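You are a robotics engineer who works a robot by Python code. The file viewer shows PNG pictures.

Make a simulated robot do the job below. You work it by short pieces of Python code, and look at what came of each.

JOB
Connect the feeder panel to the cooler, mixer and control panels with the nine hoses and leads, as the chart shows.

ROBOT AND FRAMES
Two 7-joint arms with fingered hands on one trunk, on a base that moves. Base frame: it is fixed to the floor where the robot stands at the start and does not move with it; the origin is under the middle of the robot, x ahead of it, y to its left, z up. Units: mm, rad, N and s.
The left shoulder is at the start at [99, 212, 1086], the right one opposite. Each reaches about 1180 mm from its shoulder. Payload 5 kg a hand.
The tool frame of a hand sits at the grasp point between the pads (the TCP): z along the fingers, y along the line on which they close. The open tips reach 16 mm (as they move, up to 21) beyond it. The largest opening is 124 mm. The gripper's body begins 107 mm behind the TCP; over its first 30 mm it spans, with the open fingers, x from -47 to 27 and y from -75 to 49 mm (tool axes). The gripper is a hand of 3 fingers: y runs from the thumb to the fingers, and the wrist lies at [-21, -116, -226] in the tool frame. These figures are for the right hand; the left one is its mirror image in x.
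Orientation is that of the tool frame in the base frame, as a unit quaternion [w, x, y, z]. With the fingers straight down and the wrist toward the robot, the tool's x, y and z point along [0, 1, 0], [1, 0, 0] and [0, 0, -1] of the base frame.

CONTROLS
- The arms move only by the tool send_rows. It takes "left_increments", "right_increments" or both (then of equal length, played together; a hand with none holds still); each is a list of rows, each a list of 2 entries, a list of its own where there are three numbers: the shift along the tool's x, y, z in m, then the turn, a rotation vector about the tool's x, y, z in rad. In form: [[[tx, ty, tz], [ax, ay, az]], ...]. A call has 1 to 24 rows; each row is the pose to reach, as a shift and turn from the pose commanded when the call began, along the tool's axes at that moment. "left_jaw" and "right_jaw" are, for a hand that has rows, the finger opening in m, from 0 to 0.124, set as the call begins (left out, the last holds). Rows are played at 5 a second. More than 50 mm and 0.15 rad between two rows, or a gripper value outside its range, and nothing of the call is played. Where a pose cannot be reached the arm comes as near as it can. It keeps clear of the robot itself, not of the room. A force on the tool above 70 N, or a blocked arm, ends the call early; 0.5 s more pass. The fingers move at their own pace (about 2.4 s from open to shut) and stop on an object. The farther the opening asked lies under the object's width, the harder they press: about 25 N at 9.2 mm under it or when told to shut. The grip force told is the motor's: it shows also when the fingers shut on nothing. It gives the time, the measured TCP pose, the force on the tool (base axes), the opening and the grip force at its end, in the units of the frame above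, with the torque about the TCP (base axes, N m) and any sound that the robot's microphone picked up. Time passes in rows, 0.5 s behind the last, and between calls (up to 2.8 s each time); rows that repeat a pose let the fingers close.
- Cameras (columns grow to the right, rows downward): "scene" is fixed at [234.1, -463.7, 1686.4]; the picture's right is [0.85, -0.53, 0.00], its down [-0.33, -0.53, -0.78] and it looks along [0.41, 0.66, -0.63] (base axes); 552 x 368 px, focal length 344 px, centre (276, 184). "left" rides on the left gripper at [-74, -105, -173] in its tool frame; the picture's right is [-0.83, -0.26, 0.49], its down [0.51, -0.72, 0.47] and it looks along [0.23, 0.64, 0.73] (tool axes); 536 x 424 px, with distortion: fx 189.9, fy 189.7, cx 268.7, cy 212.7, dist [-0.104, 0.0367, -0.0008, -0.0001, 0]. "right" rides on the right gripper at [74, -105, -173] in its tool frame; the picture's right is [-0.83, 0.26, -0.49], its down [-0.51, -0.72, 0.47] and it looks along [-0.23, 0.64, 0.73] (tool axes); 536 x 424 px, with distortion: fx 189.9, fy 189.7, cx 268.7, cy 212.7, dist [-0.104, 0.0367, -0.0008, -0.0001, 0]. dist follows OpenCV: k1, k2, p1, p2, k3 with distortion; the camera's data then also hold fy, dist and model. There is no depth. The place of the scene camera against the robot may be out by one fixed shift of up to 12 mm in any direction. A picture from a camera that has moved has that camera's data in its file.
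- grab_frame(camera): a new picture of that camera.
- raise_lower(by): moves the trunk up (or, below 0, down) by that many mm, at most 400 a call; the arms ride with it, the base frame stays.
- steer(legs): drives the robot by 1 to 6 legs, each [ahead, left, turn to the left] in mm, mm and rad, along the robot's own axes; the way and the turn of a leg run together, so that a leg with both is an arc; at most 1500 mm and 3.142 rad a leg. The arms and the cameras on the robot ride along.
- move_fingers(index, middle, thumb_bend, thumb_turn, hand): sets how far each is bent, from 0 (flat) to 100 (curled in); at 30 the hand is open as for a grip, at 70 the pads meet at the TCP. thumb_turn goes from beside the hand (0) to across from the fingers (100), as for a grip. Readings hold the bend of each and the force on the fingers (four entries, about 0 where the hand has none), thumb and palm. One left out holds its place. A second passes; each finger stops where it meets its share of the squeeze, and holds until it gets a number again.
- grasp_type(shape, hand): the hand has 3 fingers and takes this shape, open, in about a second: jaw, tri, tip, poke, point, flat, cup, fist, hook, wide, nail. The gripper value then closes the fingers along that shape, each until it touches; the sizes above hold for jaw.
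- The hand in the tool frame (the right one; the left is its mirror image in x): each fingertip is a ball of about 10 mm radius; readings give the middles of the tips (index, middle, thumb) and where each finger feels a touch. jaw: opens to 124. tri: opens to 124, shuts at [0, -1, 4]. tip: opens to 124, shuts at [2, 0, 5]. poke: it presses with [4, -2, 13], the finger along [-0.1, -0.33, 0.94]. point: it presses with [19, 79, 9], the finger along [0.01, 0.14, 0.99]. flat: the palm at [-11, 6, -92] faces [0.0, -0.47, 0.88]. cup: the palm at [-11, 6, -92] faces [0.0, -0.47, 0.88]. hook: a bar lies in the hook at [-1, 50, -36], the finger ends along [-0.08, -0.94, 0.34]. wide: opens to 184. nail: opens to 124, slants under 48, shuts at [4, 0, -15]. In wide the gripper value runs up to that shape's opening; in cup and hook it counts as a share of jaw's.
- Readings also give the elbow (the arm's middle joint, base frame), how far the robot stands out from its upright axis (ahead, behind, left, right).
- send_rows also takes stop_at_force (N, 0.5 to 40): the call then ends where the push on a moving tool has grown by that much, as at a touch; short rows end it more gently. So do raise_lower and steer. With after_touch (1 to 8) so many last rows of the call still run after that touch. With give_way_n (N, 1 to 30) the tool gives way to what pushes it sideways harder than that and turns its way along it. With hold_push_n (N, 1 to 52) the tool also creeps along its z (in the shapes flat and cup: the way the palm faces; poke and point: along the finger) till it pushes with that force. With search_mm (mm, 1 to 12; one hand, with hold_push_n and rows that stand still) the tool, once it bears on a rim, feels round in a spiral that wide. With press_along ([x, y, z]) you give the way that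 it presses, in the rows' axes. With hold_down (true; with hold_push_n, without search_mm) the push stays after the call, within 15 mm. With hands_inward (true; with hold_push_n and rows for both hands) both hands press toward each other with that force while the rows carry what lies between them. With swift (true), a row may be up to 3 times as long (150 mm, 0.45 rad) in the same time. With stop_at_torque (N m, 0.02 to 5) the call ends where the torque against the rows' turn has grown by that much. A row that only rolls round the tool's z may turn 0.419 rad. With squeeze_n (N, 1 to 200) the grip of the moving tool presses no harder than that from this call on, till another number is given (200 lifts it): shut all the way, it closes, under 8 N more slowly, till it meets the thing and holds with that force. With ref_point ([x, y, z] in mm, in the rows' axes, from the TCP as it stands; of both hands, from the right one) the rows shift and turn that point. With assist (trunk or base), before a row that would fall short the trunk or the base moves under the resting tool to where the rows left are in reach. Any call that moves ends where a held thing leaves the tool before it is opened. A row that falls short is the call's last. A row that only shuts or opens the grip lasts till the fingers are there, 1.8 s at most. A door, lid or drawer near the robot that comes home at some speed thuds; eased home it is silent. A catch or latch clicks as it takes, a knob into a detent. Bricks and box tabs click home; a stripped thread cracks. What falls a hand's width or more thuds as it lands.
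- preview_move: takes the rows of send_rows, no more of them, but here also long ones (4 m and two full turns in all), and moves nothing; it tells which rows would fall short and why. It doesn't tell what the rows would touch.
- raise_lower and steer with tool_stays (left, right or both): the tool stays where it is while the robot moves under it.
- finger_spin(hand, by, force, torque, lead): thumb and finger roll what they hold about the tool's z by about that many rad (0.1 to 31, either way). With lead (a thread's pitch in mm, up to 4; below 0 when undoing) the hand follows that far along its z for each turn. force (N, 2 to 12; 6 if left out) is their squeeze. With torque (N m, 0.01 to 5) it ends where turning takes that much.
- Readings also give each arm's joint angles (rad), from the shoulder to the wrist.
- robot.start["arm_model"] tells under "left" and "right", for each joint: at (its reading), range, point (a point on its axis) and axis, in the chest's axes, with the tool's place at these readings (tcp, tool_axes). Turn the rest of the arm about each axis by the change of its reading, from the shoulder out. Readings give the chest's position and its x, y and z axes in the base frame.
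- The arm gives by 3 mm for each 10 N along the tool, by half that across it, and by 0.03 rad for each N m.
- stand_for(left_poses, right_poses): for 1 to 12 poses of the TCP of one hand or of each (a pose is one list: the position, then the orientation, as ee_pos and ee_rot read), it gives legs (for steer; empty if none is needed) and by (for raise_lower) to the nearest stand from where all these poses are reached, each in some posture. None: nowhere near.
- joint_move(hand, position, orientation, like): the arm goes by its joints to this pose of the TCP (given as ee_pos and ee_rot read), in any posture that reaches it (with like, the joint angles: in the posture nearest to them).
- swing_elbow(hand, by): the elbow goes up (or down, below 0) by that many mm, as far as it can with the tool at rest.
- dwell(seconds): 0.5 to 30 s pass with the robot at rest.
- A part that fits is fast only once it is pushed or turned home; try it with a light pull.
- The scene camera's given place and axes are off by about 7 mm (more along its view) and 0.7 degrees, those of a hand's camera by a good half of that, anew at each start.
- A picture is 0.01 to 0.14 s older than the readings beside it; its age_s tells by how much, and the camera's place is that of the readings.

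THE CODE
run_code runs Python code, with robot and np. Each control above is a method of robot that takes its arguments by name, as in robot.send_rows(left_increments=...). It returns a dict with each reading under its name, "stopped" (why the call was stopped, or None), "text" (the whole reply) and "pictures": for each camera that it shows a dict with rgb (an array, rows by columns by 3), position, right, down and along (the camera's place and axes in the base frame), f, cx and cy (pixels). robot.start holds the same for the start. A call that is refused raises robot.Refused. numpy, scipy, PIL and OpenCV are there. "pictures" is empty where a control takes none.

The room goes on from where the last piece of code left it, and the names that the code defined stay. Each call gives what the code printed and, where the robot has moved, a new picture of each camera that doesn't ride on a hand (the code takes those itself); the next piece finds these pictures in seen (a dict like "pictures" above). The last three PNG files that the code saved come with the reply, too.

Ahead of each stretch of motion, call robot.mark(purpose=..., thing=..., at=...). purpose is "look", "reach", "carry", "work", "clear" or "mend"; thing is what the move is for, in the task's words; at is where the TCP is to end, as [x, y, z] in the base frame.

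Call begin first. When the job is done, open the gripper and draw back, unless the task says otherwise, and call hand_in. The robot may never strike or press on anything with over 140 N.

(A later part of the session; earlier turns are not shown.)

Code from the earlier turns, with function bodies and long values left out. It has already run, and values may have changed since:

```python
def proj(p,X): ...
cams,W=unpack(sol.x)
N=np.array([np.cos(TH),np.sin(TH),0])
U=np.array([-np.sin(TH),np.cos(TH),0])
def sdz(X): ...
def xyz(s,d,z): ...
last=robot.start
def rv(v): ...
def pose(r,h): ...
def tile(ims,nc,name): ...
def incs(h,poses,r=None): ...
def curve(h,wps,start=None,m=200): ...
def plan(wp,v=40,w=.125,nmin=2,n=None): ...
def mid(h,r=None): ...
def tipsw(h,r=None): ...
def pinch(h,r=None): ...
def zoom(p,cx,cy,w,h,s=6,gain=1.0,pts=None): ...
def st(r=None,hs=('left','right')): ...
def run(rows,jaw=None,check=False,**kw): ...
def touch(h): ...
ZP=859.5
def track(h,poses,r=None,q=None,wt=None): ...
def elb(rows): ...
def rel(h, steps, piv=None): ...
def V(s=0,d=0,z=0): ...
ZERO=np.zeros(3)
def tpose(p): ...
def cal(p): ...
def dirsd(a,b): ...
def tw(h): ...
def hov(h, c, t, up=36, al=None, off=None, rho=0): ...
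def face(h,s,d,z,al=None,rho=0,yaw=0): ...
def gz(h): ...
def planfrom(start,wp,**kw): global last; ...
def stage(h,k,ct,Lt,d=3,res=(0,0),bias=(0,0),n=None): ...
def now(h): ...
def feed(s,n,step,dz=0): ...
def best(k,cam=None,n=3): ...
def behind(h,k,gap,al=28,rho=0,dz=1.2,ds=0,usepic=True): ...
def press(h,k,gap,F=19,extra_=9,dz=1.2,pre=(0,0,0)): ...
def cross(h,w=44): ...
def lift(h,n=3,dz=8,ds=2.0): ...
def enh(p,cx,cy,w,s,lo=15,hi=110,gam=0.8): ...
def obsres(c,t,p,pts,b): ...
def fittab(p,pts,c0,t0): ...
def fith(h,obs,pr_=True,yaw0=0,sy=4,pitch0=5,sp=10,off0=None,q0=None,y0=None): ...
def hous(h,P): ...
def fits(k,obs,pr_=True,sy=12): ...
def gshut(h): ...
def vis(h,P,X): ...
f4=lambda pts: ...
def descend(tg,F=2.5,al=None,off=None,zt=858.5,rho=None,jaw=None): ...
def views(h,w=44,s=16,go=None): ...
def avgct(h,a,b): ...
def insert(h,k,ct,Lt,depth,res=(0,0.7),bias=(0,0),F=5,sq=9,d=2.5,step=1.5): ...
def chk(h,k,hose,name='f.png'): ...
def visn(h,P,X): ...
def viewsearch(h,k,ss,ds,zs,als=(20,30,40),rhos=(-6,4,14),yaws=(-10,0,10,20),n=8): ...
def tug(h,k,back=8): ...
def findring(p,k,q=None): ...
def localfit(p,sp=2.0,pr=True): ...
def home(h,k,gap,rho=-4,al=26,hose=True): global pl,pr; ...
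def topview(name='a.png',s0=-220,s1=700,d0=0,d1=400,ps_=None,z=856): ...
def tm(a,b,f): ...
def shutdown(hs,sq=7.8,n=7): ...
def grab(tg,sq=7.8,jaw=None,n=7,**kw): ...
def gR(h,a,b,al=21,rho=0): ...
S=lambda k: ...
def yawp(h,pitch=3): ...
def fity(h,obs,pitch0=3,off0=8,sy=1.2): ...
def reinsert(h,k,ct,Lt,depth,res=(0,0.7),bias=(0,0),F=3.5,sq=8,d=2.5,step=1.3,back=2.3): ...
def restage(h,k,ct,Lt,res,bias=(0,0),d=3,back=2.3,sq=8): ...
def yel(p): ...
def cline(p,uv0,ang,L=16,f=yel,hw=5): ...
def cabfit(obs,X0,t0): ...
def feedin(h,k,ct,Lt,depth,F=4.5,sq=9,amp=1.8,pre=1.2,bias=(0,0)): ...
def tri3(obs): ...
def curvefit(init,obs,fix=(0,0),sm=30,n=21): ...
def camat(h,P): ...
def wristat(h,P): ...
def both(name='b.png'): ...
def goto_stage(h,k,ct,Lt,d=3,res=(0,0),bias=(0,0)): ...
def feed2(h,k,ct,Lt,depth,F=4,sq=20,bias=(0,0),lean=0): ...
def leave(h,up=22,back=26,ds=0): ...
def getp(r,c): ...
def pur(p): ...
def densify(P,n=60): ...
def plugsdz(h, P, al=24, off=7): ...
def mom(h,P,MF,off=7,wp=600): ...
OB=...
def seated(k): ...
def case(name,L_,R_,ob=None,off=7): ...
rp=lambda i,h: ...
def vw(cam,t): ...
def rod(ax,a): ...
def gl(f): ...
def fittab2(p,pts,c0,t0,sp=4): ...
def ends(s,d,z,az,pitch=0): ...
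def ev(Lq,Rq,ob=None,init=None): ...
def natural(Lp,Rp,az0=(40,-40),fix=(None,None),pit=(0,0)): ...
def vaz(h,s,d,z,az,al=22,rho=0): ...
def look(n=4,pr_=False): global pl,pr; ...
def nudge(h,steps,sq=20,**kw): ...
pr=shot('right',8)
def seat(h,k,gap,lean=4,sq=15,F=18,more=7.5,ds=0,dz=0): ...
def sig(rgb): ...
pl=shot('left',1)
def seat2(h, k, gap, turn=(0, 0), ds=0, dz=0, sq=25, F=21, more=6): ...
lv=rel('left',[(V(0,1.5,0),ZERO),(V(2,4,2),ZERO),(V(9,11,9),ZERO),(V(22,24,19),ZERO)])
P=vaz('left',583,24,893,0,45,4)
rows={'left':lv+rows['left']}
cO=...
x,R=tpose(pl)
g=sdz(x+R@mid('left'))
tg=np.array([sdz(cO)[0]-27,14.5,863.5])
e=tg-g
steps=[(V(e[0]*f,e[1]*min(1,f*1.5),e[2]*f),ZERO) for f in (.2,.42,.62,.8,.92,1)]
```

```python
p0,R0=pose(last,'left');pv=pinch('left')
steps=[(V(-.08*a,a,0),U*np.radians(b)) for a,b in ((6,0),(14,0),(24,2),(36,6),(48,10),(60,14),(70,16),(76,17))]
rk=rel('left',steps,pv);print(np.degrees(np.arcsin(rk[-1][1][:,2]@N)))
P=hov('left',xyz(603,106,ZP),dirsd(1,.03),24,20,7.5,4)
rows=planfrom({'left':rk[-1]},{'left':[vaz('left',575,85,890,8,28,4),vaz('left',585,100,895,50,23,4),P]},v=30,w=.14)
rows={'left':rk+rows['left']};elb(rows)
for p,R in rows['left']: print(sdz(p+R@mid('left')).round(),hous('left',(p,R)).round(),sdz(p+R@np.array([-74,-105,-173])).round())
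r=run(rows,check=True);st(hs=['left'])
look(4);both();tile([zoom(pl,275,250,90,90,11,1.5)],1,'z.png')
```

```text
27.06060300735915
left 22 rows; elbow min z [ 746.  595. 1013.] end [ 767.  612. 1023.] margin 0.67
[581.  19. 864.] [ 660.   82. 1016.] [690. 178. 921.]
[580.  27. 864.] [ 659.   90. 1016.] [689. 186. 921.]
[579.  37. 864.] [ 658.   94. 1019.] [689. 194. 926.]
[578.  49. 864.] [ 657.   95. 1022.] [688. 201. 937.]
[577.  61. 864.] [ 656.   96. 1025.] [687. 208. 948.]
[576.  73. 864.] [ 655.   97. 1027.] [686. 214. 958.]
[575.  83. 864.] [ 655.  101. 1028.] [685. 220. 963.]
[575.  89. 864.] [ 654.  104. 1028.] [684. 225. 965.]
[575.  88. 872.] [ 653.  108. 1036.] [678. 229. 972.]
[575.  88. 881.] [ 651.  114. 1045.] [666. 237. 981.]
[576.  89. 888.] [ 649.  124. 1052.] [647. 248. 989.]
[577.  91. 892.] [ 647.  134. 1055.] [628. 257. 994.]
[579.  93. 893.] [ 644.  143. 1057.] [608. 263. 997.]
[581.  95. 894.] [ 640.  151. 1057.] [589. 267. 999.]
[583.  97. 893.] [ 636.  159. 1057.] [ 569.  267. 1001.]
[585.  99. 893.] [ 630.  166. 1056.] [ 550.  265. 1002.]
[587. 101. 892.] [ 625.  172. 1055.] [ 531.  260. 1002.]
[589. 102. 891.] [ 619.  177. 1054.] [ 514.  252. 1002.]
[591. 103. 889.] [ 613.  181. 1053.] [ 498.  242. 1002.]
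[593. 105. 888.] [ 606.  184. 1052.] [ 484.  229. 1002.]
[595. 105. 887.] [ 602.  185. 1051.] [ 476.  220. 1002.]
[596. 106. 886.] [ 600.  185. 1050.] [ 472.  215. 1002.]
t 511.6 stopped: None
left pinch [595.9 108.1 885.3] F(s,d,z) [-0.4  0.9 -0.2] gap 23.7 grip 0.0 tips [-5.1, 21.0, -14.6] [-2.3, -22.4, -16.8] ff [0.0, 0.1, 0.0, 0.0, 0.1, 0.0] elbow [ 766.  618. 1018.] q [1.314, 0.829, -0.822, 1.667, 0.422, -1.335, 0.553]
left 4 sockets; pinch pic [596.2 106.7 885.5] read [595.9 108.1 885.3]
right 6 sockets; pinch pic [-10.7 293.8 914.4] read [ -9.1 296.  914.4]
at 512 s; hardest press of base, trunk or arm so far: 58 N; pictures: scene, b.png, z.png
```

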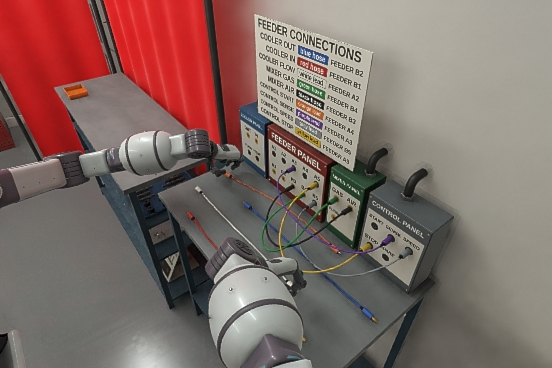

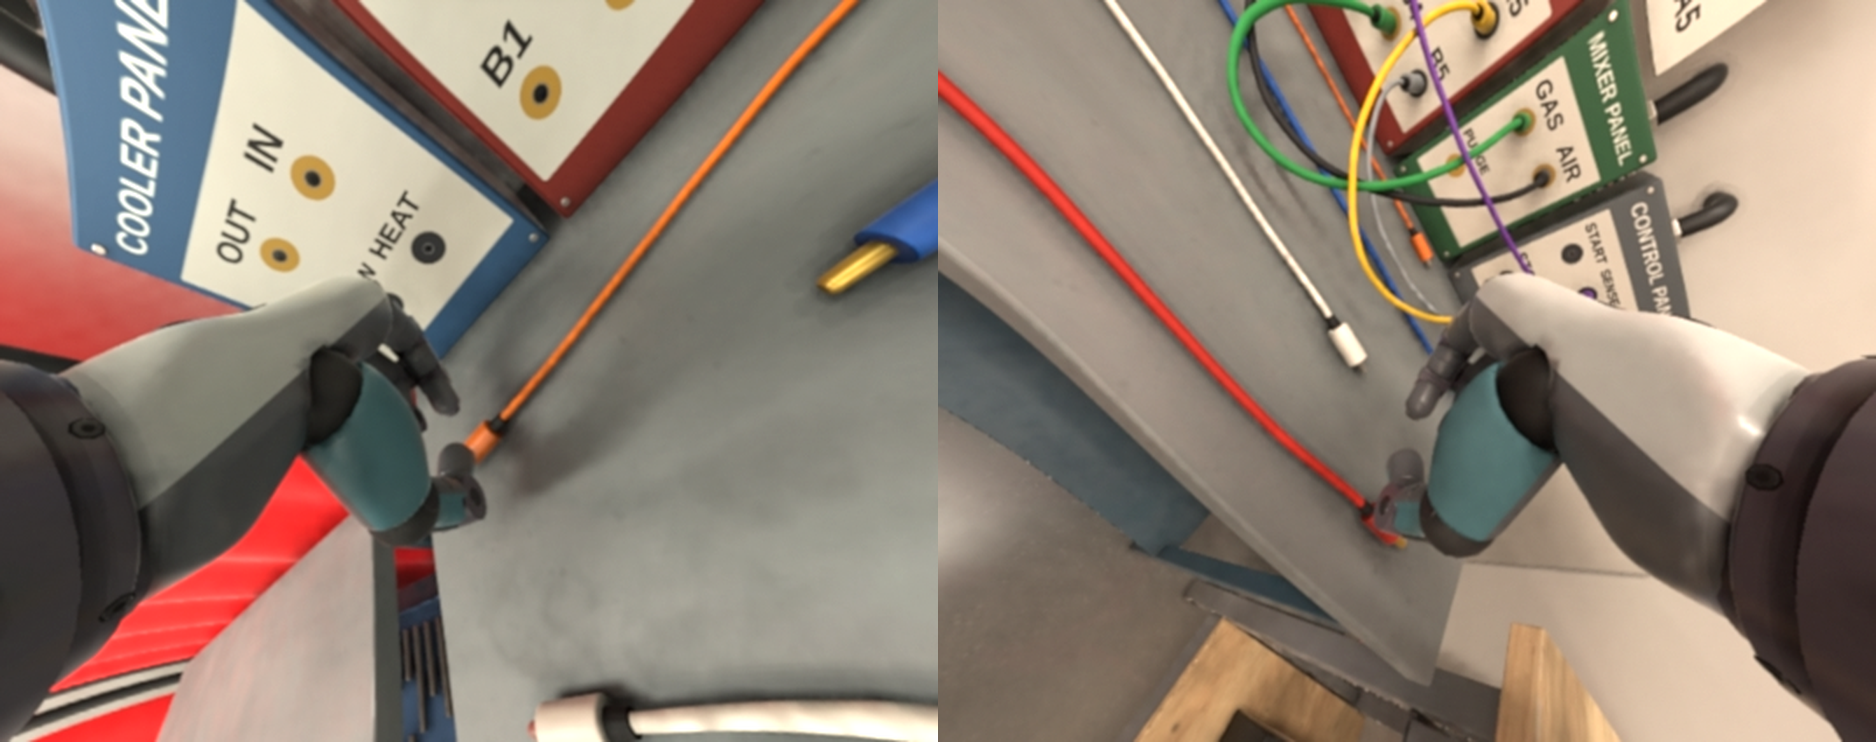

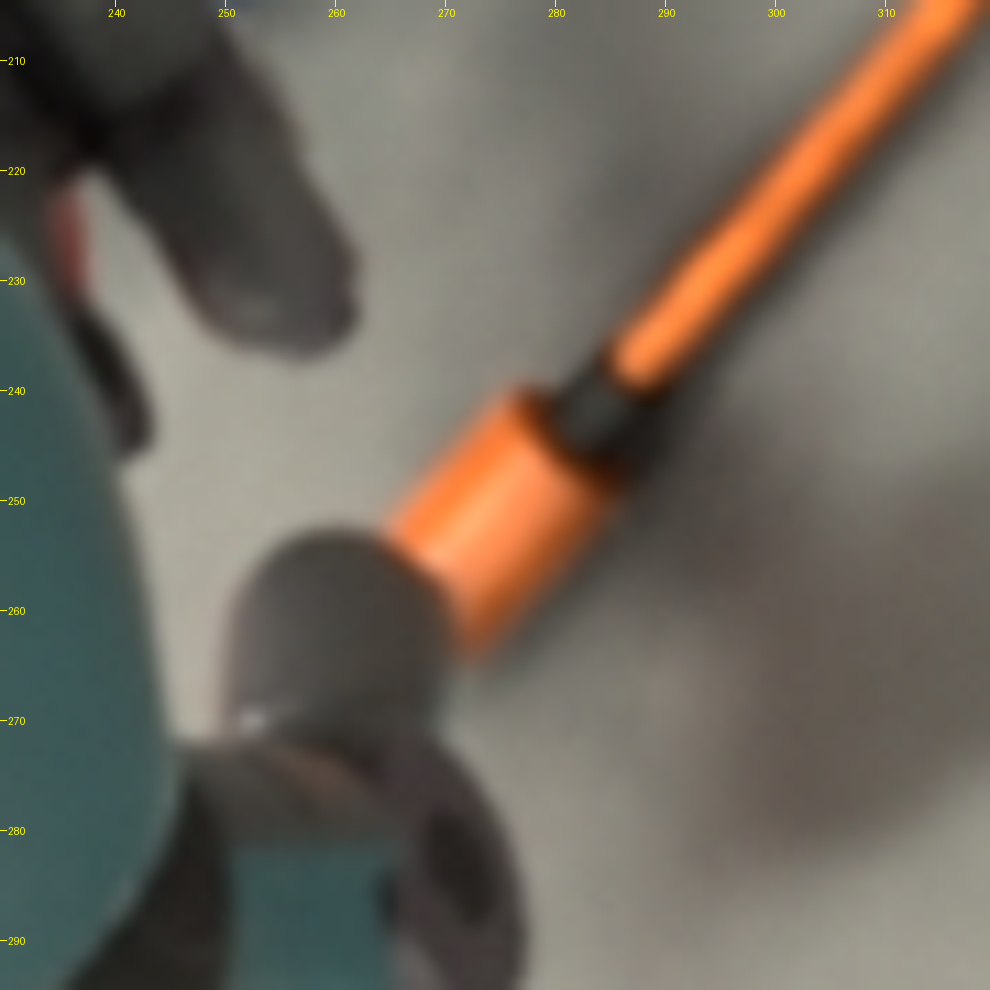

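```python
cO,tO=fittab(pl,[('edge',(273.1,242.7)),('edge',(265.9,250.9)),('edge',(283.1,253.1)),('edge',(275.9,261.8)),('F',(272,264.5)),('R',(277.2,239)),(-25,(287.1,237.5))],xyz(603,106,ZP),dirsd(1,.05))
AL=20
robot.mark(purpose='reach',thing='orange lead, left plug',at=list(hov('left',cO.copy(),tO,0,20,7.8,4)[0].round(1)))
grab({'left':(cO,tO)},off=7.8)
look(4);pl_tab=pl;tile([zoom(pl,257,248,44,44,20,1.3)],1,'z.png');print(tw('left'))
```

```text
table fit centre [599.16 108.35 859.5 ] dir(s,d) 0.9814559824237084 0.19168764844066927 cost 2.7 [ 0.3  1.   0.3  1.7 -0.9  0.2 -0.1  0.1 -0.2  0.1  0.4]
left shift [-4.2 -1.1  0. ] turn 9.3
>> stopped in row 6 (left hand): the force on the tool changed by as much as was asked; the commanded pose now lies on the row's line, as far along as the tool got
t 513.5 stopped: stopped in row 6 (left hand): the force on the tool changed by as much as was asked; the commanded pose now lies on the row's line, as far along as the tool got
left pinch [591.6 106.4 862.1] F(s,d,z) [ 0.2 -0.4  1.4] gap 23.7 grip 0.0 tips [-5.1, 21.0, -14.6] [-3.3, -21.4, -17.2] ff [0.0, 0.0, 0.0, 0.0, 1.1, 0.0] elbow [ 741.  596. 1001.] q [1.306, 0.766, -0.826, 1.62, 0.333, -1.435, 0.674]
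t 515.5 stopped: None
left pinch [590.6 107.7 861.6] F(s,d,z) [-0.1  0.7  4.5] gap 10.2 grip 7.8 tips [-6.2, 13.8, -14.5] [-2.9, -16.9, -16.9] ff [6.2, 0.0, 0.0, 0.0, 4.7, 0.1] elbow [ 741.  596. 1001.] q [1.304, 0.766, -0.824, 1.618, 0.333, -1.433, 0.674]
['left_touch: [[-7.7, 7.2, -11.3], -, [-5.3, -9.1, -14.3]]']
left 5 sockets; pinch pic [590.8 105.5 862. ] read [590.6 107.7 861.6]
right 6 sockets; pinch pic [-11.  294.  914.4] read [ -9.4 296.2 914.5]
[[590.87  98.47 856.96]
 [588.98 114.92 859.47]]
at 515 s; hardest press of base, trunk or arm so far: 58 N; pictures: scene, z.png
```

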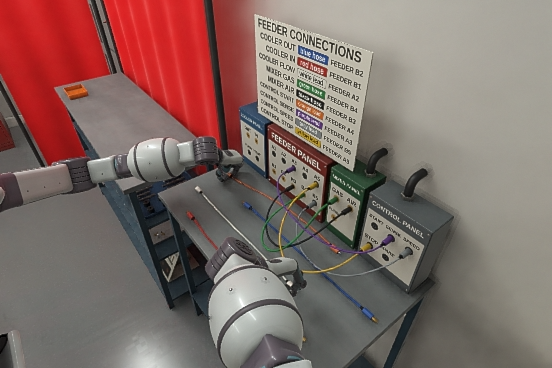

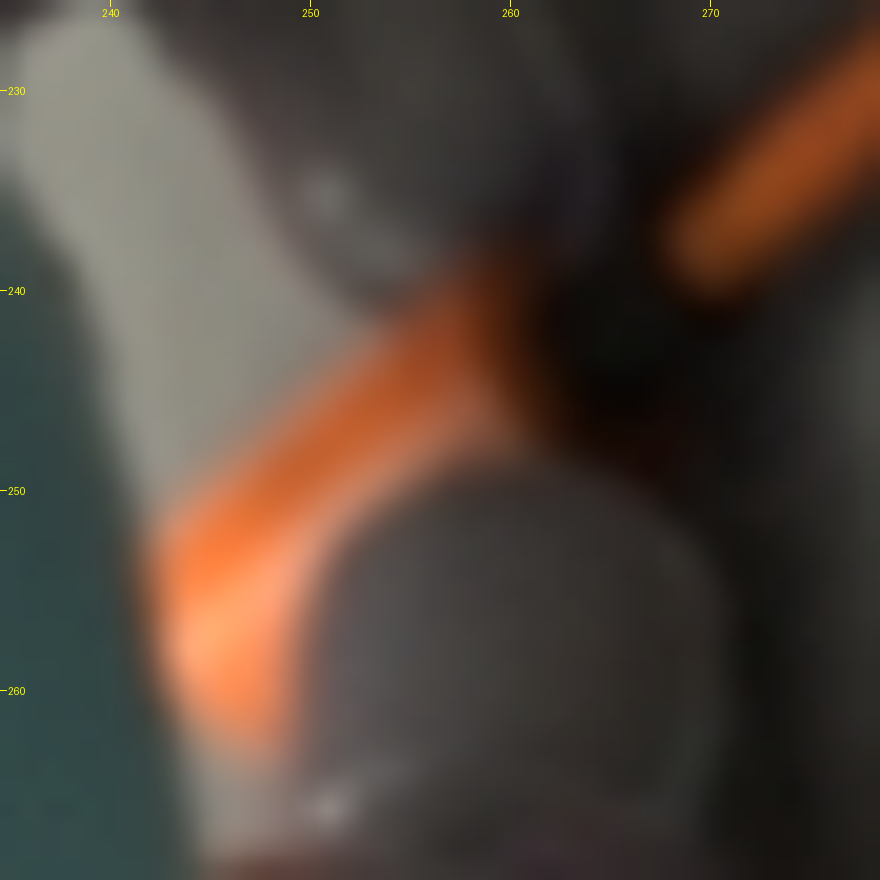

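```python
wpL=[vaz('left',600,110,880,101,20,4),vaz('left',680,150,886,100,19,2),vaz('left',840,168,888,97,19,0),vaz('left',995,172,890,96,19,0)]
PRh=hov('right',xyz(462,104,ZP),dirsd(-1,-.13),30,20,7.8,4)
wpR=[vaz('right',120,300,945,-80,22,0),vaz('right',380,285,950,-82,21,2),vaz('right',465,170,925,-83,20,4),PRh]
rows=plan({'left':wpL,'right':wpR},v=36,w=.12);elb(rows);print(len(rows['left']))
oL=track('left',rows['left']);oR=track('right',rows['right'])
for (p,R),(q,Q),a,b in zip(rows['left'],rows['right'],oL,oR): print(sdz(p+R@mid('left')).round(),sdz(a[1][3]).round(),'|',sdz(q+Q@mid('right')).round(),sdz(b[1][3]).round(),sdz(b[1][5]).round(),sdz(q+Q@np.array([74,-105,-173])).round())
for h in rows: print(robot.preview_move(**{h+'_increments':incs(h,rows[h])})['text'][:200])
```

```text
left 19 rows; elbow min z [ 747.  604. 1003.] end [ 859.  716. 1096.] margin 0.57
right 19 rows; elbow min z [ 106.  415. 1188.] end [ 106.  415. 1188.] margin 0.27
19
[595. 109. 868.] [ 747.  604. 1003.] | [  2. 296. 917.] [-360.  572. 1246.] [  38.  422. 1119.] [ 105.  425. 1033.]
[608. 114. 877.] [ 756.  611. 1009.] | [ 25. 297. 922.] [-344.  554. 1248.] [  60.  422. 1125.] [ 128.  425. 1039.]
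[630. 125. 882.] [ 772.  624. 1016.] | [ 59. 297. 929.] [-319.  529. 1250.] [  94.  422. 1132.] [ 162.  424. 1046.]
[652. 135. 884.] [ 786.  639. 1023.] | [ 93. 296. 934.] [-291.  506. 1251.] [ 128.  421. 1138.] [ 197.  423. 1053.]
[676. 143. 885.] [ 799.  652. 1030.] | [128. 296. 939.] [-262.  485. 1252.] [ 163.  420. 1142.] [ 232.  421. 1058.]
[699. 149. 886.] [ 811.  665. 1038.] | [163. 295. 943.] [-231.  465. 1252.] [ 197.  419. 1146.] [ 267.  420. 1062.]
[724. 154. 887.] [ 820.  676. 1045.] | [197. 293. 946.] [-198.  448. 1251.] [ 232.  418. 1149.] [ 302.  418. 1065.]
[748. 157. 887.] [ 829.  685. 1053.] | [232. 292. 947.] [-165.  434. 1249.] [ 266.  417. 1150.] [ 337.  417. 1066.]
[773. 160. 887.] [ 836.  694. 1060.] | [267. 289. 948.] [-131.  423. 1246.] [ 301.  416. 1150.] [ 372.  414. 1067.]
[797. 162. 888.] [ 842.  701. 1066.] | [302. 285. 948.] [ -97.  414. 1244.] [ 336.  412. 1150.] [ 407.  410. 1067.]
[822. 164. 888.] [ 847.  708. 1072.] | [336. 278. 948.] [ -64.  407. 1240.] [ 370.  406. 1149.] [ 441.  403. 1066.]
[846. 166. 888.] [ 851.  713. 1078.] | [369. 266. 946.] [ -31.  404. 1236.] [ 402.  395. 1147.] [ 474.  392. 1064.]
[871. 167. 889.] [ 854.  717. 1082.] | [399. 249. 943.] [  -1.  402. 1232.] [ 432.  379. 1143.] [ 504.  375. 1060.]
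[896. 168. 889.] [ 857.  719. 1087.] | [423. 225. 938.] [  25.  403. 1226.] [ 456.  356. 1137.] [ 528.  351. 1055.]
[920. 169. 889.] [ 858.  721. 1090.] | [442. 196. 930.] [  47.  404. 1219.] [ 474.  329. 1129.] [ 547.  323. 1047.]
[945. 170. 890.] [ 859.  721. 1092.] | [456. 166. 920.] [  68.  407. 1210.] [ 488.  300. 1118.] [ 561.  293. 1037.]
[970. 171. 890.] [ 859.  719. 1094.] | [465. 135. 907.] [  87.  410. 1200.] [ 497.  270. 1105.] [ 570.  262. 1024.]
[986. 171. 890.] [ 859.  718. 1095.] | [469. 114. 897.] [ 100.  413. 1192.] [ 500.  249. 1095.] [ 573.  242. 1014.]
[994. 171. 890.] [ 859.  716. 1096.] | [470. 104. 892.] [ 106.  415. 1188.] [ 501.  239. 1089.] [ 574.  232. 1008.]
every row is in reach
left fingertips at the last pose, as now bent (base frame): [[556.0, 974.0, 888.0], [538.0, 971.0, 944.0], [525.0, 970.0, 890.0]]
right hand would fall short: row 14, 15, 16, 17, 18, 19 (row 14: the arm would meet the other arm; short by 13.0 mm and 0.0 rad; the last pose is in reach with the trunk moved by -50.0 mm; with assist
at 515 s; hardest press of base, trunk or arm so far: 58 N; pictures: scene
```

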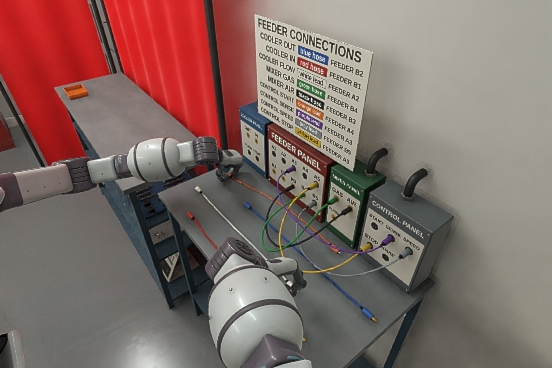

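```python
t=robot.preview_move(left_increments=incs('left',rows['left']),right_increments=incs('right',rows['right']))['text'];print(t[:300])
if t.startswith('every row'):
    robot.mark(purpose='carry',thing='orange lead: draw it out from under the loops',at=list(rows['left'][-1][0].round(1)))
    r=run(rows,jaw={'left':0,'right':22},squeeze_n=18);st();touch('left')
    look(3);both();tile([zoom(pl,257,248,44,44,20,1.3),zoom(pr,255,250,88,88,10,1.7)],2,'z.png')
```

```text
every row is in reach
left fingertips at the last pose, as now bent (base frame): [[556.0, 974.0, 888.0], [538.0, 971.0, 944.0], [525.0, 970.0, 890.0]]
right fingertips at the last pose, as now bent (base frame): [[684.0, 462.0, 892.0], [654.0, 454.0, 937.0], [640.0, 451.0, 893.0]]
t 520.0 stopped: None
left pinch [994.3 170.  887.8] F(s,d,z) [0.8 0.2 0.5] gap 9.0 grip 7.5 tips [-6.0, 12.5, -14.4] [-2.9, -16.9, -16.9] ff [6.8, 0.1, 0.0, 0.0, 6.7, 0.0] elbow [ 856.  714. 1092.] q [1.239, 1.15, -0.642, 1.199, 0.908, -0.956, -0.01]
right pinch [468.4 103.8 892.6] F(s,d,z) [ 0.3  0.9 -0.4] gap 22.9 grip 0.0 tips [5.2, 21.4, -14.0] [3.3, -22.1, -16.6] ff [0.0, 0.0, 0.0, 0.0, 0.0, 0.0] elbow [  98.  417. 1146.] q [1.881, -0.119, -1.634, 1.098, 0.644, -1.442, 1.096]
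['left_touch: [[-4.8, 5.6, -13.9], -, [-2.7, -8.5, -14.1]]']
left no sockets
left 0 sockets; pinch pic [994.  171.9 888.3] read [994.3 170.  887.8]
right 5 sockets; pinch pic [467.9 103.  891.7] read [468.4 103.8 892.6]
at 520 s; hardest press of base, trunk or arm so far: 58 N; pictures: scene, b.png, z.png
```

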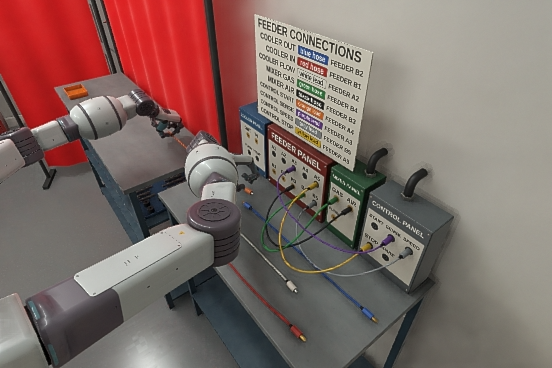

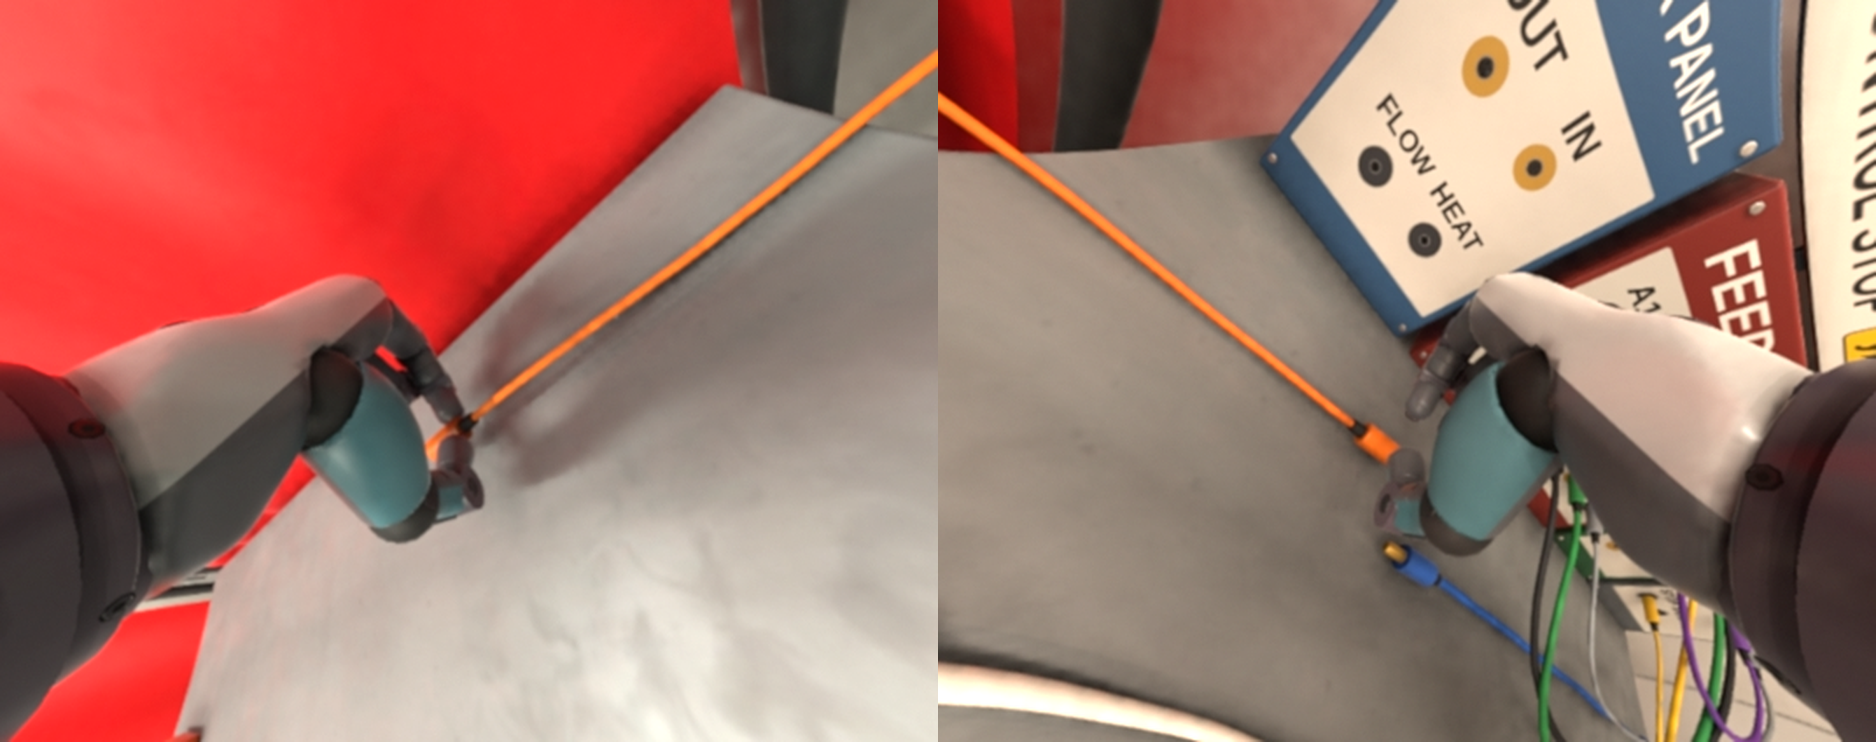

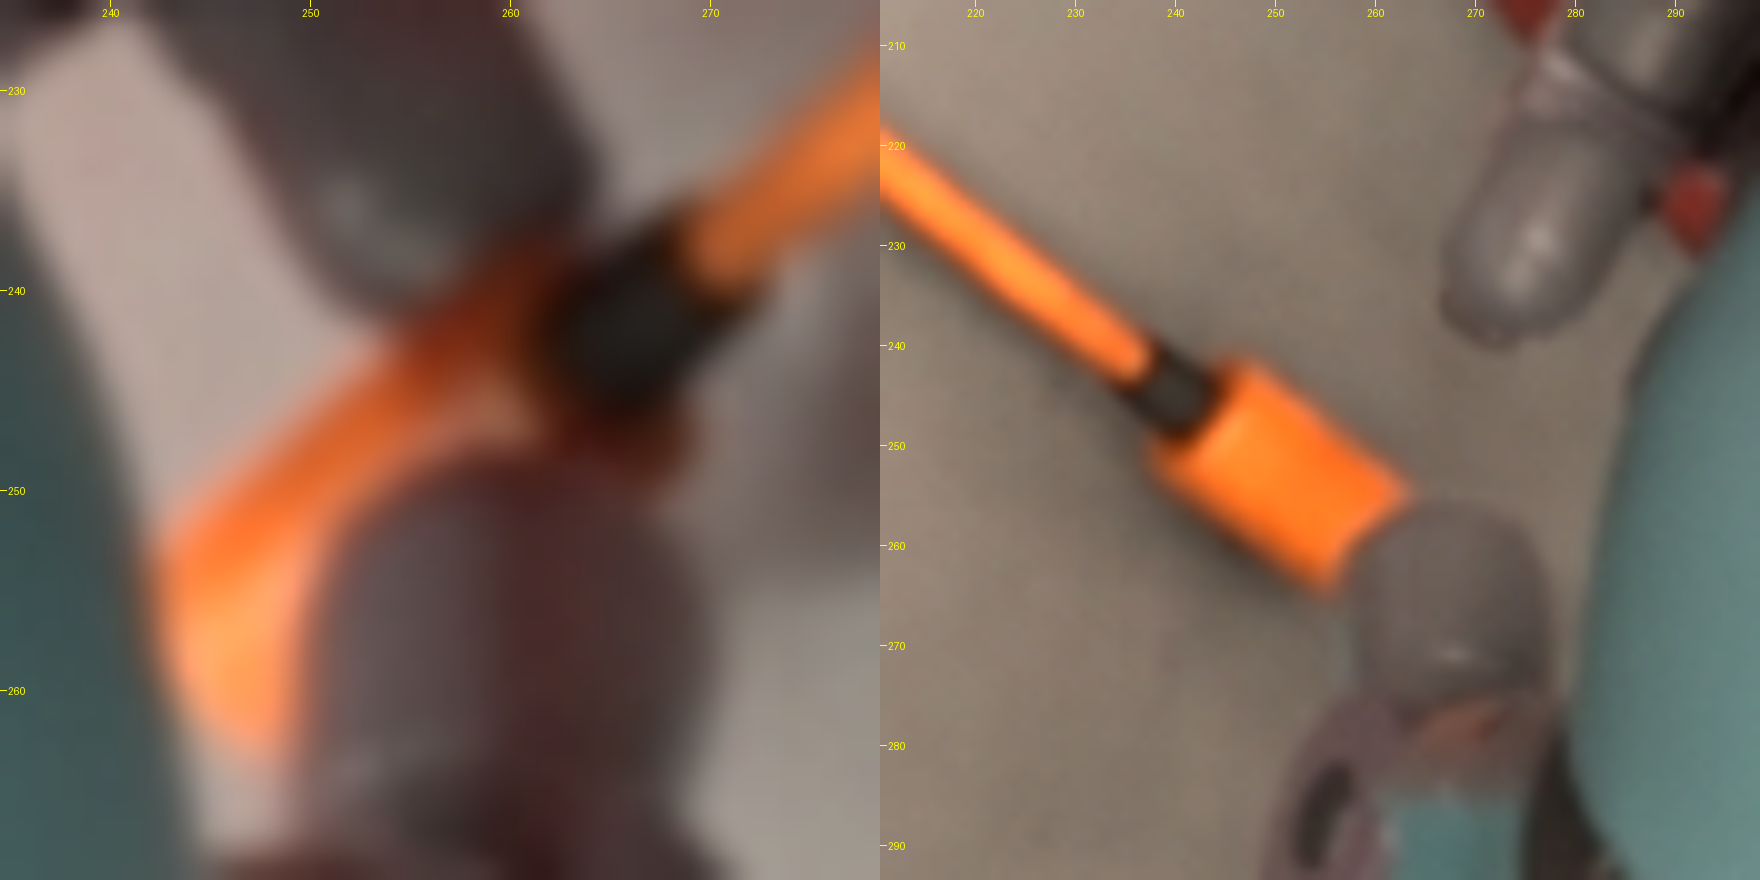

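```python
cR,tR=fittab(pr,[('edge',(251.5,244.3)),('edge',(261.5,252.3)),('edge',(241.5,255.5)),('edge',(252.5,263.5)),('R',(246.5,241.3)),('R',(237.5,251)),(-25,(235.9,241.3))],xyz(462,104,ZP),dirsd(-1,-.13))
robot.mark(purpose='reach',thing='orange lead, right plug',at=list(hov('right',cR.copy(),tR,0,20,7.8,4)[0].round(1)))
grab({'right':(cR,tR)},off=7.8);touch('left')
look(4);pr_tab=pr;tile([zoom(pr,270,248,44,44,20,1.6)],1,'z.png');print(tw('right'));st(hs=['left'])
```

```text
table fit centre [465.88 100.84 859.5 ] dir(s,d) -0.9878112020740973 -0.15565676682022875 cost 2.8 [ 1.1  1.2  1.1  0.9 -0.7 -0.  -0.1  0.6  0.2 -0.2  0.1]
right shift [ 6.5 -2.5  0. ] turn 1.6
>> stopped in row 7 (right hand): the force on the tool changed by as much as was asked; the commanded pose now lies on the row's line, as far along as the tool got
t 522.2 stopped: stopped in row 7 (right hand): the force on the tool changed by as much as was asked; the commanded pose now lies on the row's line, as far along as the tool got
right pinch [475.5 101.4 860.7] F(s,d,z) [0.4 0.1 0.6] gap 22.9 grip 0.1 tips [5.2, 21.4, -14.0] [3.3, -22.1, -16.6] ff [0.2, 0.1, 0.0, 0.0, 0.4, 0.0] elbow [ 104.  424. 1124.] q [1.841, -0.134, -1.644, 1.056, 0.607, -1.388, 1.089]
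t 524.4 stopped: None
right pinch [477.3 102.1 861.9] F(s,d,z) [-0.8 -1.2  3. ] gap 10.2 grip 7.6 tips [5.5, 12.9, -15.2] [4.0, -16.4, -17.1] ff [8.1, 0.0, 0.1, 0.1, 6.0, 0.0] elbow [ 104.  424. 1124.] q [1.84, -0.134, -1.644, 1.054, 0.606, -1.386, 1.087]
['right_touch: [[7.0, 6.0, -10.2], -, [3.9, -9.1, -14.6]]']
['left_touch: [[-5.6, 6.1, -13.4], -, [-4.0, -9.2, -14.0]]']
left no sockets
left 0 sockets; pinch pic [993.9 172.1 888.6] read [994.1 170.2 888. ]
right 5 sockets; pinch pic [475.6 101.3 861.2] read [477.3 102.1 861.9]
[[478.58  94.06 856.12]
 [474.84 109.09 860.22]]
t 524.4 stopped: None
left pinch [994.1 170.2 888. ] F(s,d,z) [-1.1 -0.2 -0.1] gap 9.0 grip 8.0 tips [-6.0, 12.5, -14.4] [-2.9, -16.9, -16.9] ff [6.7, 0.0, 0.0, 0.1, 6.5, 0.0] elbow [ 856.  714. 1092.] q [1.239, 1.15, -0.642, 1.199, 0.908, -0.956, -0.01]
at 524 s; hardest press of base, trunk or arm so far: 58 N; pictures: scene, z.png
```

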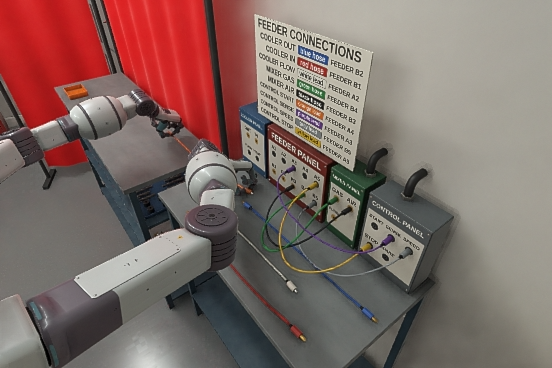

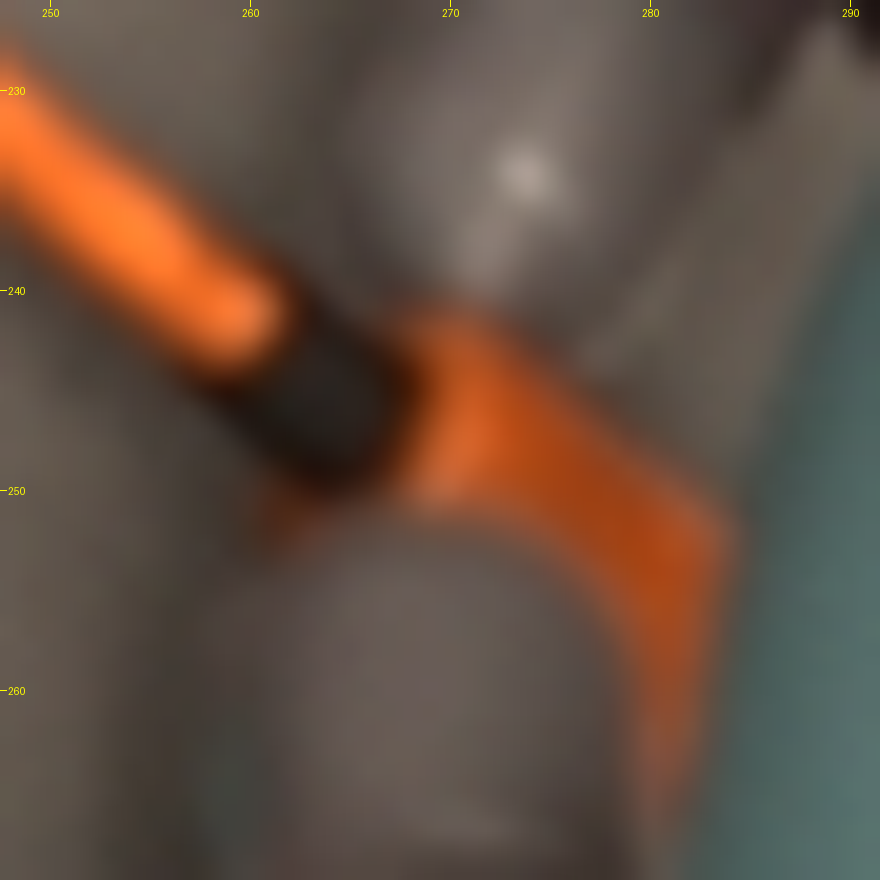

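```python
for Lp,Rp,a0 in [((900,190,930),(450,130,915),(55,-45)),((680,230,1000),(320,220,1010),(25,-25)),((420,230,1030),(90,200,1040),(25,-10)),((300,195,1025),(-20,120,1025),(30,0))]: natural(Lp,Rp,a0)
for Lp in [(260,180,1020),(250,150,1030),(280,170,1025)]:
    az,X=natural(Lp,(-26,43,1004),(30,0),fix=(None,0));print(X[::3].round().tolist())
for az in (0,4,10,20):
    X,o=ev((266.4-35*np.sin(np.radians(az)),4+35*np.cos(np.radians(az)),1002.3,az),(-26.2,22,1002.3,0));print(az,o.round(),X[::3].round().tolist())
X,o=ev((322.5,22,1002.3,0),(-82.2,22,1002.3,0));OB['purple']=(densify(X),2.5);print(X[::2].round().tolist())
```

```text
(900, 190, 930) (450, 130, 915) az [ 58. -44.] moments [-25.  -0. -23.   0.] low [644. 261. 865.] far [702. 267. 870.]
(680, 230, 1000) (320, 220, 1010) az [ 28. -23.] moments [-25.  -0. -26.   0.] low [493. 382. 943.] far [493. 382. 943.]
(420, 230, 1030) (90, 200, 1040) az [ 25. -13.] moments [-25.   0. -26.  -0.] low [237. 381. 971.] far [257. 381. 971.]
(300, 195, 1025) (-20, 120, 1025) az [32. -5.] moments [-25.   0. -25.  -0.] low [102. 321. 961.] far [141. 324. 964.]
(260, 180, 1020) (-26, 43, 1004) az [37.  0.] moments [-26.   0. -26.   5.] low [ 37. 259. 945.] far [109. 285. 956.]
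[[255.0, 186.0, 1020.0], [219.0, 232.0, 1010.0], [178.0, 267.0, 987.0], [127.0, 285.0, 963.0], [71.0, 278.0, 947.0], [22.0, 247.0, 947.0], [-10.0, 200.0, 961.0], [-24.0, 146.0, 982.0], [-26.0, 90.0, 999.0]]
(250, 150, 1030) (-26, 43, 1004) az [27.  0.] moments [-27.   0. -26.   4.] low [ 44. 256. 948.] far [118. 275. 963.]
[[246.0, 157.0, 1030.0], [218.0, 208.0, 1020.0], [182.0, 248.0, 996.0], [136.0, 272.0, 970.0], [80.0, 272.0, 952.0], [29.0, 244.0, 949.0], [-6.0, 199.0, 962.0], [-23.0, 146.0, 982.0], [-26.0, 90.0, 999.0]]
(280, 170, 1025) (-26, 43, 1004) az [39.  0.] moments [-26.   0. -25.   1.] low [ 52. 254. 950.] far [126. 275. 962.]
[[275.0, 176.0, 1025.0], [237.0, 220.0, 1015.0], [194.0, 254.0, 993.0], [144.0, 273.0, 969.0], [88.0, 270.0, 953.0], [36.0, 243.0, 951.0], [-1.0, 199.0, 963.0], [-20.0, 146.0, 983.0], [-26.0, 90.0, 1000.0]]
0 [-25.  18. -25. -15.] [[266.0, 47.0, 1002.0], [258.0, 104.0, 993.0], [233.0, 153.0, 973.0], [190.0, 188.0, 953.0], [134.0, 203.0, 942.0], [76.0, 195.0, 945.0], [27.0, 166.0, 960.0], [-6.0, 123.0, 980.0], [-23.0, 69.0, 998.0]]
4 [-25.  13. -25. -12.] [[263.0, 47.0, 1002.0], [253.0, 104.0, 993.0], [227.0, 153.0, 973.0], [185.0, 189.0, 952.0], [130.0, 204.0, 941.0], [72.0, 197.0, 943.0], [24.0, 167.0, 959.0], [-8.0, 123.0, 980.0], [-24.0, 69.0, 998.0]]
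10 [-26.   6. -26.  -8.] [[259.0, 46.0, 1002.0], [245.0, 103.0, 993.0], [220.0, 152.0, 972.0], [179.0, 189.0, 951.0], [124.0, 206.0, 939.0], [66.0, 199.0, 941.0], [19.0, 169.0, 957.0], [-11.0, 123.0, 979.0], [-24.0, 69.0, 998.0]]
20 [-27.  -5. -26.  -1.] [[252.0, 44.0, 1002.0], [232.0, 99.0, 992.0], [207.0, 148.0, 971.0], [168.0, 187.0, 949.0], [115.0, 207.0, 935.0], [57.0, 202.0, 938.0], [11.0, 171.0, 955.0], [-16.0, 124.0, 979.0], [-25.0, 69.0, 998.0]]
[[322.0, 30.0, 1002.0], [312.0, 67.0, 999.0], [287.0, 97.0, 992.0], [254.0, 117.0, 984.0], [217.0, 130.0, 978.0], [179.0, 138.0, 973.0], [140.0, 141.0, 971.0], [100.0, 141.0, 971.0], [61.0, 138.0, 973.0], [23.0, 130.0, 978.0], [-13.0, 117.0, 984.0], [-46.0, 97.0, 992.0], [-72.0, 67.0, 999.0], [-82.0, 30.0, 1002.0]]
at 524 s; hardest press of base, trunk or arm so far: 58 N; pictures: none, as the robot has not moved
```

```python
def aze(h,P,al):
    g,t,y,A=plugsdz(h,P,al);return (*g,np.degrees(np.arctan2(t[0],-t[1])),np.degrees(np.arcsin(t[2])))
def chkrows(rows,alL=20,alR=20,fixL=None,fixR=None,step=1):
    X=None;n=len(next(iter(rows.values())))
    for i in range(0,n,step):
        a=aze('left',rows['left'][i],alL) if fixL is None else fixL;b=aze('right',rows['right'][i],alR) if fixR is None else fixR
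        X,o=ev(a,b);print(i,np.round(a[:4]),np.round(b[:4]),'chord %.0f'%np.linalg.norm(ends(*a)[0]-ends(*b)[0]),o.round(),'low',X[X[:,2].argmin()].round())
wpL=[vaz('left',975,172,900,80,19,0),vaz('left',900,190,930,55,19,0),vaz('left',680,230,1000,26,20,0),vaz('left',420,230,1035,25,20,0),vaz('left',300,190,1030,33,20,0),vaz('left',275,172,1028,36,20,0)]
wpR=[vaz('right',477,104,885,-66,20,4),vaz('right',450,132,925,-42,20,2),vaz('right',320,220,1020,-22,20,0),vaz('right',80,200,1045,-12,20,-2),vaz('right',-26,115,1032,-3,20,-4),face('right',-26.2,45,1007,20,-6)]
def plan2(wp,v=34,w=.11):
    # both hands on one clock: same spline parameter
    cs={h:curve(h,wp[h]) for h in wp};L=np.r_[0,np.cumsum(np.max([np.maximum(np.linalg.norm(np.diff(Q,axis=0)[:,:3],axis=1)/v,np.linalg.norm(np.diff(Q,axis=0)[:,3:],axis=1)/w) for Q,_ in cs.values()],0)+1e-9)]
    n=2
    while True:
        sp=np.minimum(1,np.minimum(np.arange(n)+1,n-np.arange(n))/3.)
        if sp.sum()>=L[-1]: break
        n+=1
    f=np.cumsum(sp)/sp.sum();out={}
    for h,(Q,R0) in cs.items():
        q=np.array([np.interp(f*L[-1],L,Q[:,j]) for j in range(6)]).T;out[h]=[(a[:3],rv(a[3:])@R0) for a in q]
    return out
rows=plan2({'left':wpL,'right':wpR},v=42,w=.12);print(len(rows['left']));elb(rows);chkrows(rows);print(hous('right',rows['right'][-1]))
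```

```text
25
left 25 rows; elbow min z [ 669.  509. 1049.] end [ 669.  509. 1049.] margin 0.55
right 25 rows; elbow min z [ 102.  423. 1129.] end [-286.  502. 1210.] margin 0.28
0 [992. 170. 888.  94.] [476. 102. 863. -79.] chord 506 [-15.  -7.  -6.   7.] low [693. 159. 853.]
1 [986. 171. 892.  90.] [475. 103. 870. -75.] chord 500 [-16.  -8.  -9.   8.] low [688. 174. 853.]
2 [975. 173. 897.  83.] [474. 106. 879. -69.] chord 490 [-18.  -8. -14.   8.] low [699. 195. 853.]
3 [961. 176. 904.  76.] [471. 110. 890. -63.] chord 480 [-21.  -5. -18.   6.] low [689. 210. 853.]
4 [944. 179. 911.  70.] [465. 115. 900. -56.] chord 469 [-24.  -2. -21.   3.] low [676. 223. 854.]
5 [923. 184. 919.  63.] [457. 123. 911. -50.] chord 457 [-25.  -0. -23.   1.] low [679. 245. 860.]
6 [893. 190. 930.  57.] [442. 135. 925. -44.] chord 442 [-25.   1. -24.   0.] low [656. 268. 872.]
7 [857. 198. 942.  50.] [423. 149. 942. -39.] chord 425 [-25.   1. -24.   0.] low [627. 291. 885.]
8 [819. 205. 954.  44.] [402. 164. 958. -35.] chord 409 [-24.   1. -25.  -0.] low [598. 313. 899.]
9 [782. 211. 966.  39.] [380. 179. 975. -31.] chord 394 [-24.   1. -25.  -0.] low [569. 332. 912.]
10 [744. 217. 977.  35.] [356. 191. 989. -28.] chord 381 [-24.   1. -25.  -0.] low [558. 349. 924.]
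11 [706. 222. 987.  32.] [ 329.  201. 1002.  -25.] chord 370 [-24.   2. -25.  -1.] low [526. 361. 934.]
12 [667. 225. 996.  29.] [ 299.  207. 1012.  -23.] chord 361 [-24.   2. -26.  -1.] low [492. 369. 943.]
13 [ 627.  228. 1004.   27.] [ 268.  210. 1020.  -21.] chord 354 [-24.   3. -26.  -2.] low [457. 375. 951.]
14 [ 588.  229. 1011.   26.] [ 234.  211. 1027.  -19.] chord 349 [-24.   3. -26.  -3.] low [419. 378. 957.]
15 [ 548.  230. 1016.   25.] [ 198.  209. 1031.  -17.] chord 345 [-24.   3. -26.  -3.] low [380. 378. 963.]
16 [ 508.  229. 1021.   25.] [ 161.  205. 1035.  -15.] chord 343 [-24.   3. -26.  -3.] low [340. 377. 967.]
17 [ 468.  227. 1026.   26.] [ 124.  198. 1037.  -14.] chord 340 [-24.   3. -25.  -4.] low [279. 374. 970.]
18 [ 428.  223. 1029.   26.] [  87.  188. 1039.  -12.] chord 337 [-25.   3. -25.  -4.] low [238. 367. 973.]
19 [ 388.  217. 1031.   28.] [  51.  173. 1039.   -9.] chord 334 [-25.   3. -25.  -4.] low [195. 357. 973.]
20 [ 350.  206. 1031.   30.] [  18.  149. 1036.   -7.] chord 332 [-25.   2. -25.  -4.] low [154. 339. 971.]
21 [ 318.  194. 1029.   32.] [  -7.  118. 1029.   -4.] chord 329 [-25.   2. -25.  -2.] low [117. 318. 966.]
22 [ 293.  182. 1028.   34.] [ -21.   82. 1018.   -2.] chord 325 [-26.   1. -25.  -1.] low [ 88. 293. 959.]
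23 [ 280.  175. 1027.   35.] [ -25.   57. 1010.   -1.] chord 323 [-26.   2. -25.   1.] low [ 56. 266. 954.]
24 [ 275.  172. 1026.   36.] [ -25.   44. 1005.    0.] chord 322 [-26.   2. -25.   1.] low [ 51. 256. 951.]
[ -73.46   38.36 1182.9 ]
at 524 s; hardest press of base, trunk or arm so far: 58 N; pictures: none, as the robot has not moved
```

```python
rows=plan2({'left':wpL,'right':wpR},v=44,w=.125);print(len(rows['left']))
t=robot.preview_move(left_increments=incs('left',rows['left']),right_increments=incs('right',rows['right']))['text'];print(t[:100])
if t.startswith('every row'):
    robot.mark(purpose='carry',thing='orange lead to CONTROL START',at=list(rows['right'][-1][0].round(1)))
    r=run(rows,jaw={'left':0,'right':0},squeeze_n=18);st();touch('left');touch('right')
    NMAX=2;look(2);both();tile([zoom(pr,270,248,44,44,20,1.5),zoom(pl,*proj(cal(pl),W['START']-25*N)[0],44,44,20,1.4)],2,'z.png')
```

```text
24
every row is in reach
left fingertips at the last pose, as now bent (base frame): [[620.0, 244.0, 10
t 529.9 stopped: None
left pinch [ 276.3  174.7 1030.3] F(s,d,z) [-0.4 -0.2 -0.2] gap 8.1 grip 8.3 tips [-6.0, 12.5, -14.4] [-1.9, -17.7, -16.3] ff [7.0, 0.0, 0.0, 0.0, 6.7, 0.0] elbow [ 667.  507. 1047.] q [1.55, 0.581, -0.885, 1.859, 0.892, -1.393, -0.068]
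right pinch [ -25.9   44.5 1005.2] F(s,d,z) [-0.2  0.6  0.1] gap 8.1 grip 7.9 tips [5.6, 13.3, -14.0] [3.8, -16.9, -15.5] ff [7.4, 0.0, 0.1, 0.0, 7.5, 0.0] elbow [-284.  501. 1203.] q [1.983, 0.731, -1.454, 1.204, 1.885, -1.114, -1.326]
['left_touch: [[-5.0, 6.2, -12.0], -, [-3.8, -9.0, -12.7]]']
['right_touch: [[5.7, 5.4, -12.6], -, [3.8, -9.2, -13.6]]']
left 8 sockets; pinch pic [ 276.4  173.4 1030.6] read [ 276.3  174.7 1030.3]
right 7 sockets; pinch pic [ -24.5   42.9 1004.4] read [ -25.9   44.5 1005.2]
at 530 s; hardest press of base, trunk or arm so far: 58 N; pictures: scene, b.png, z.png
```

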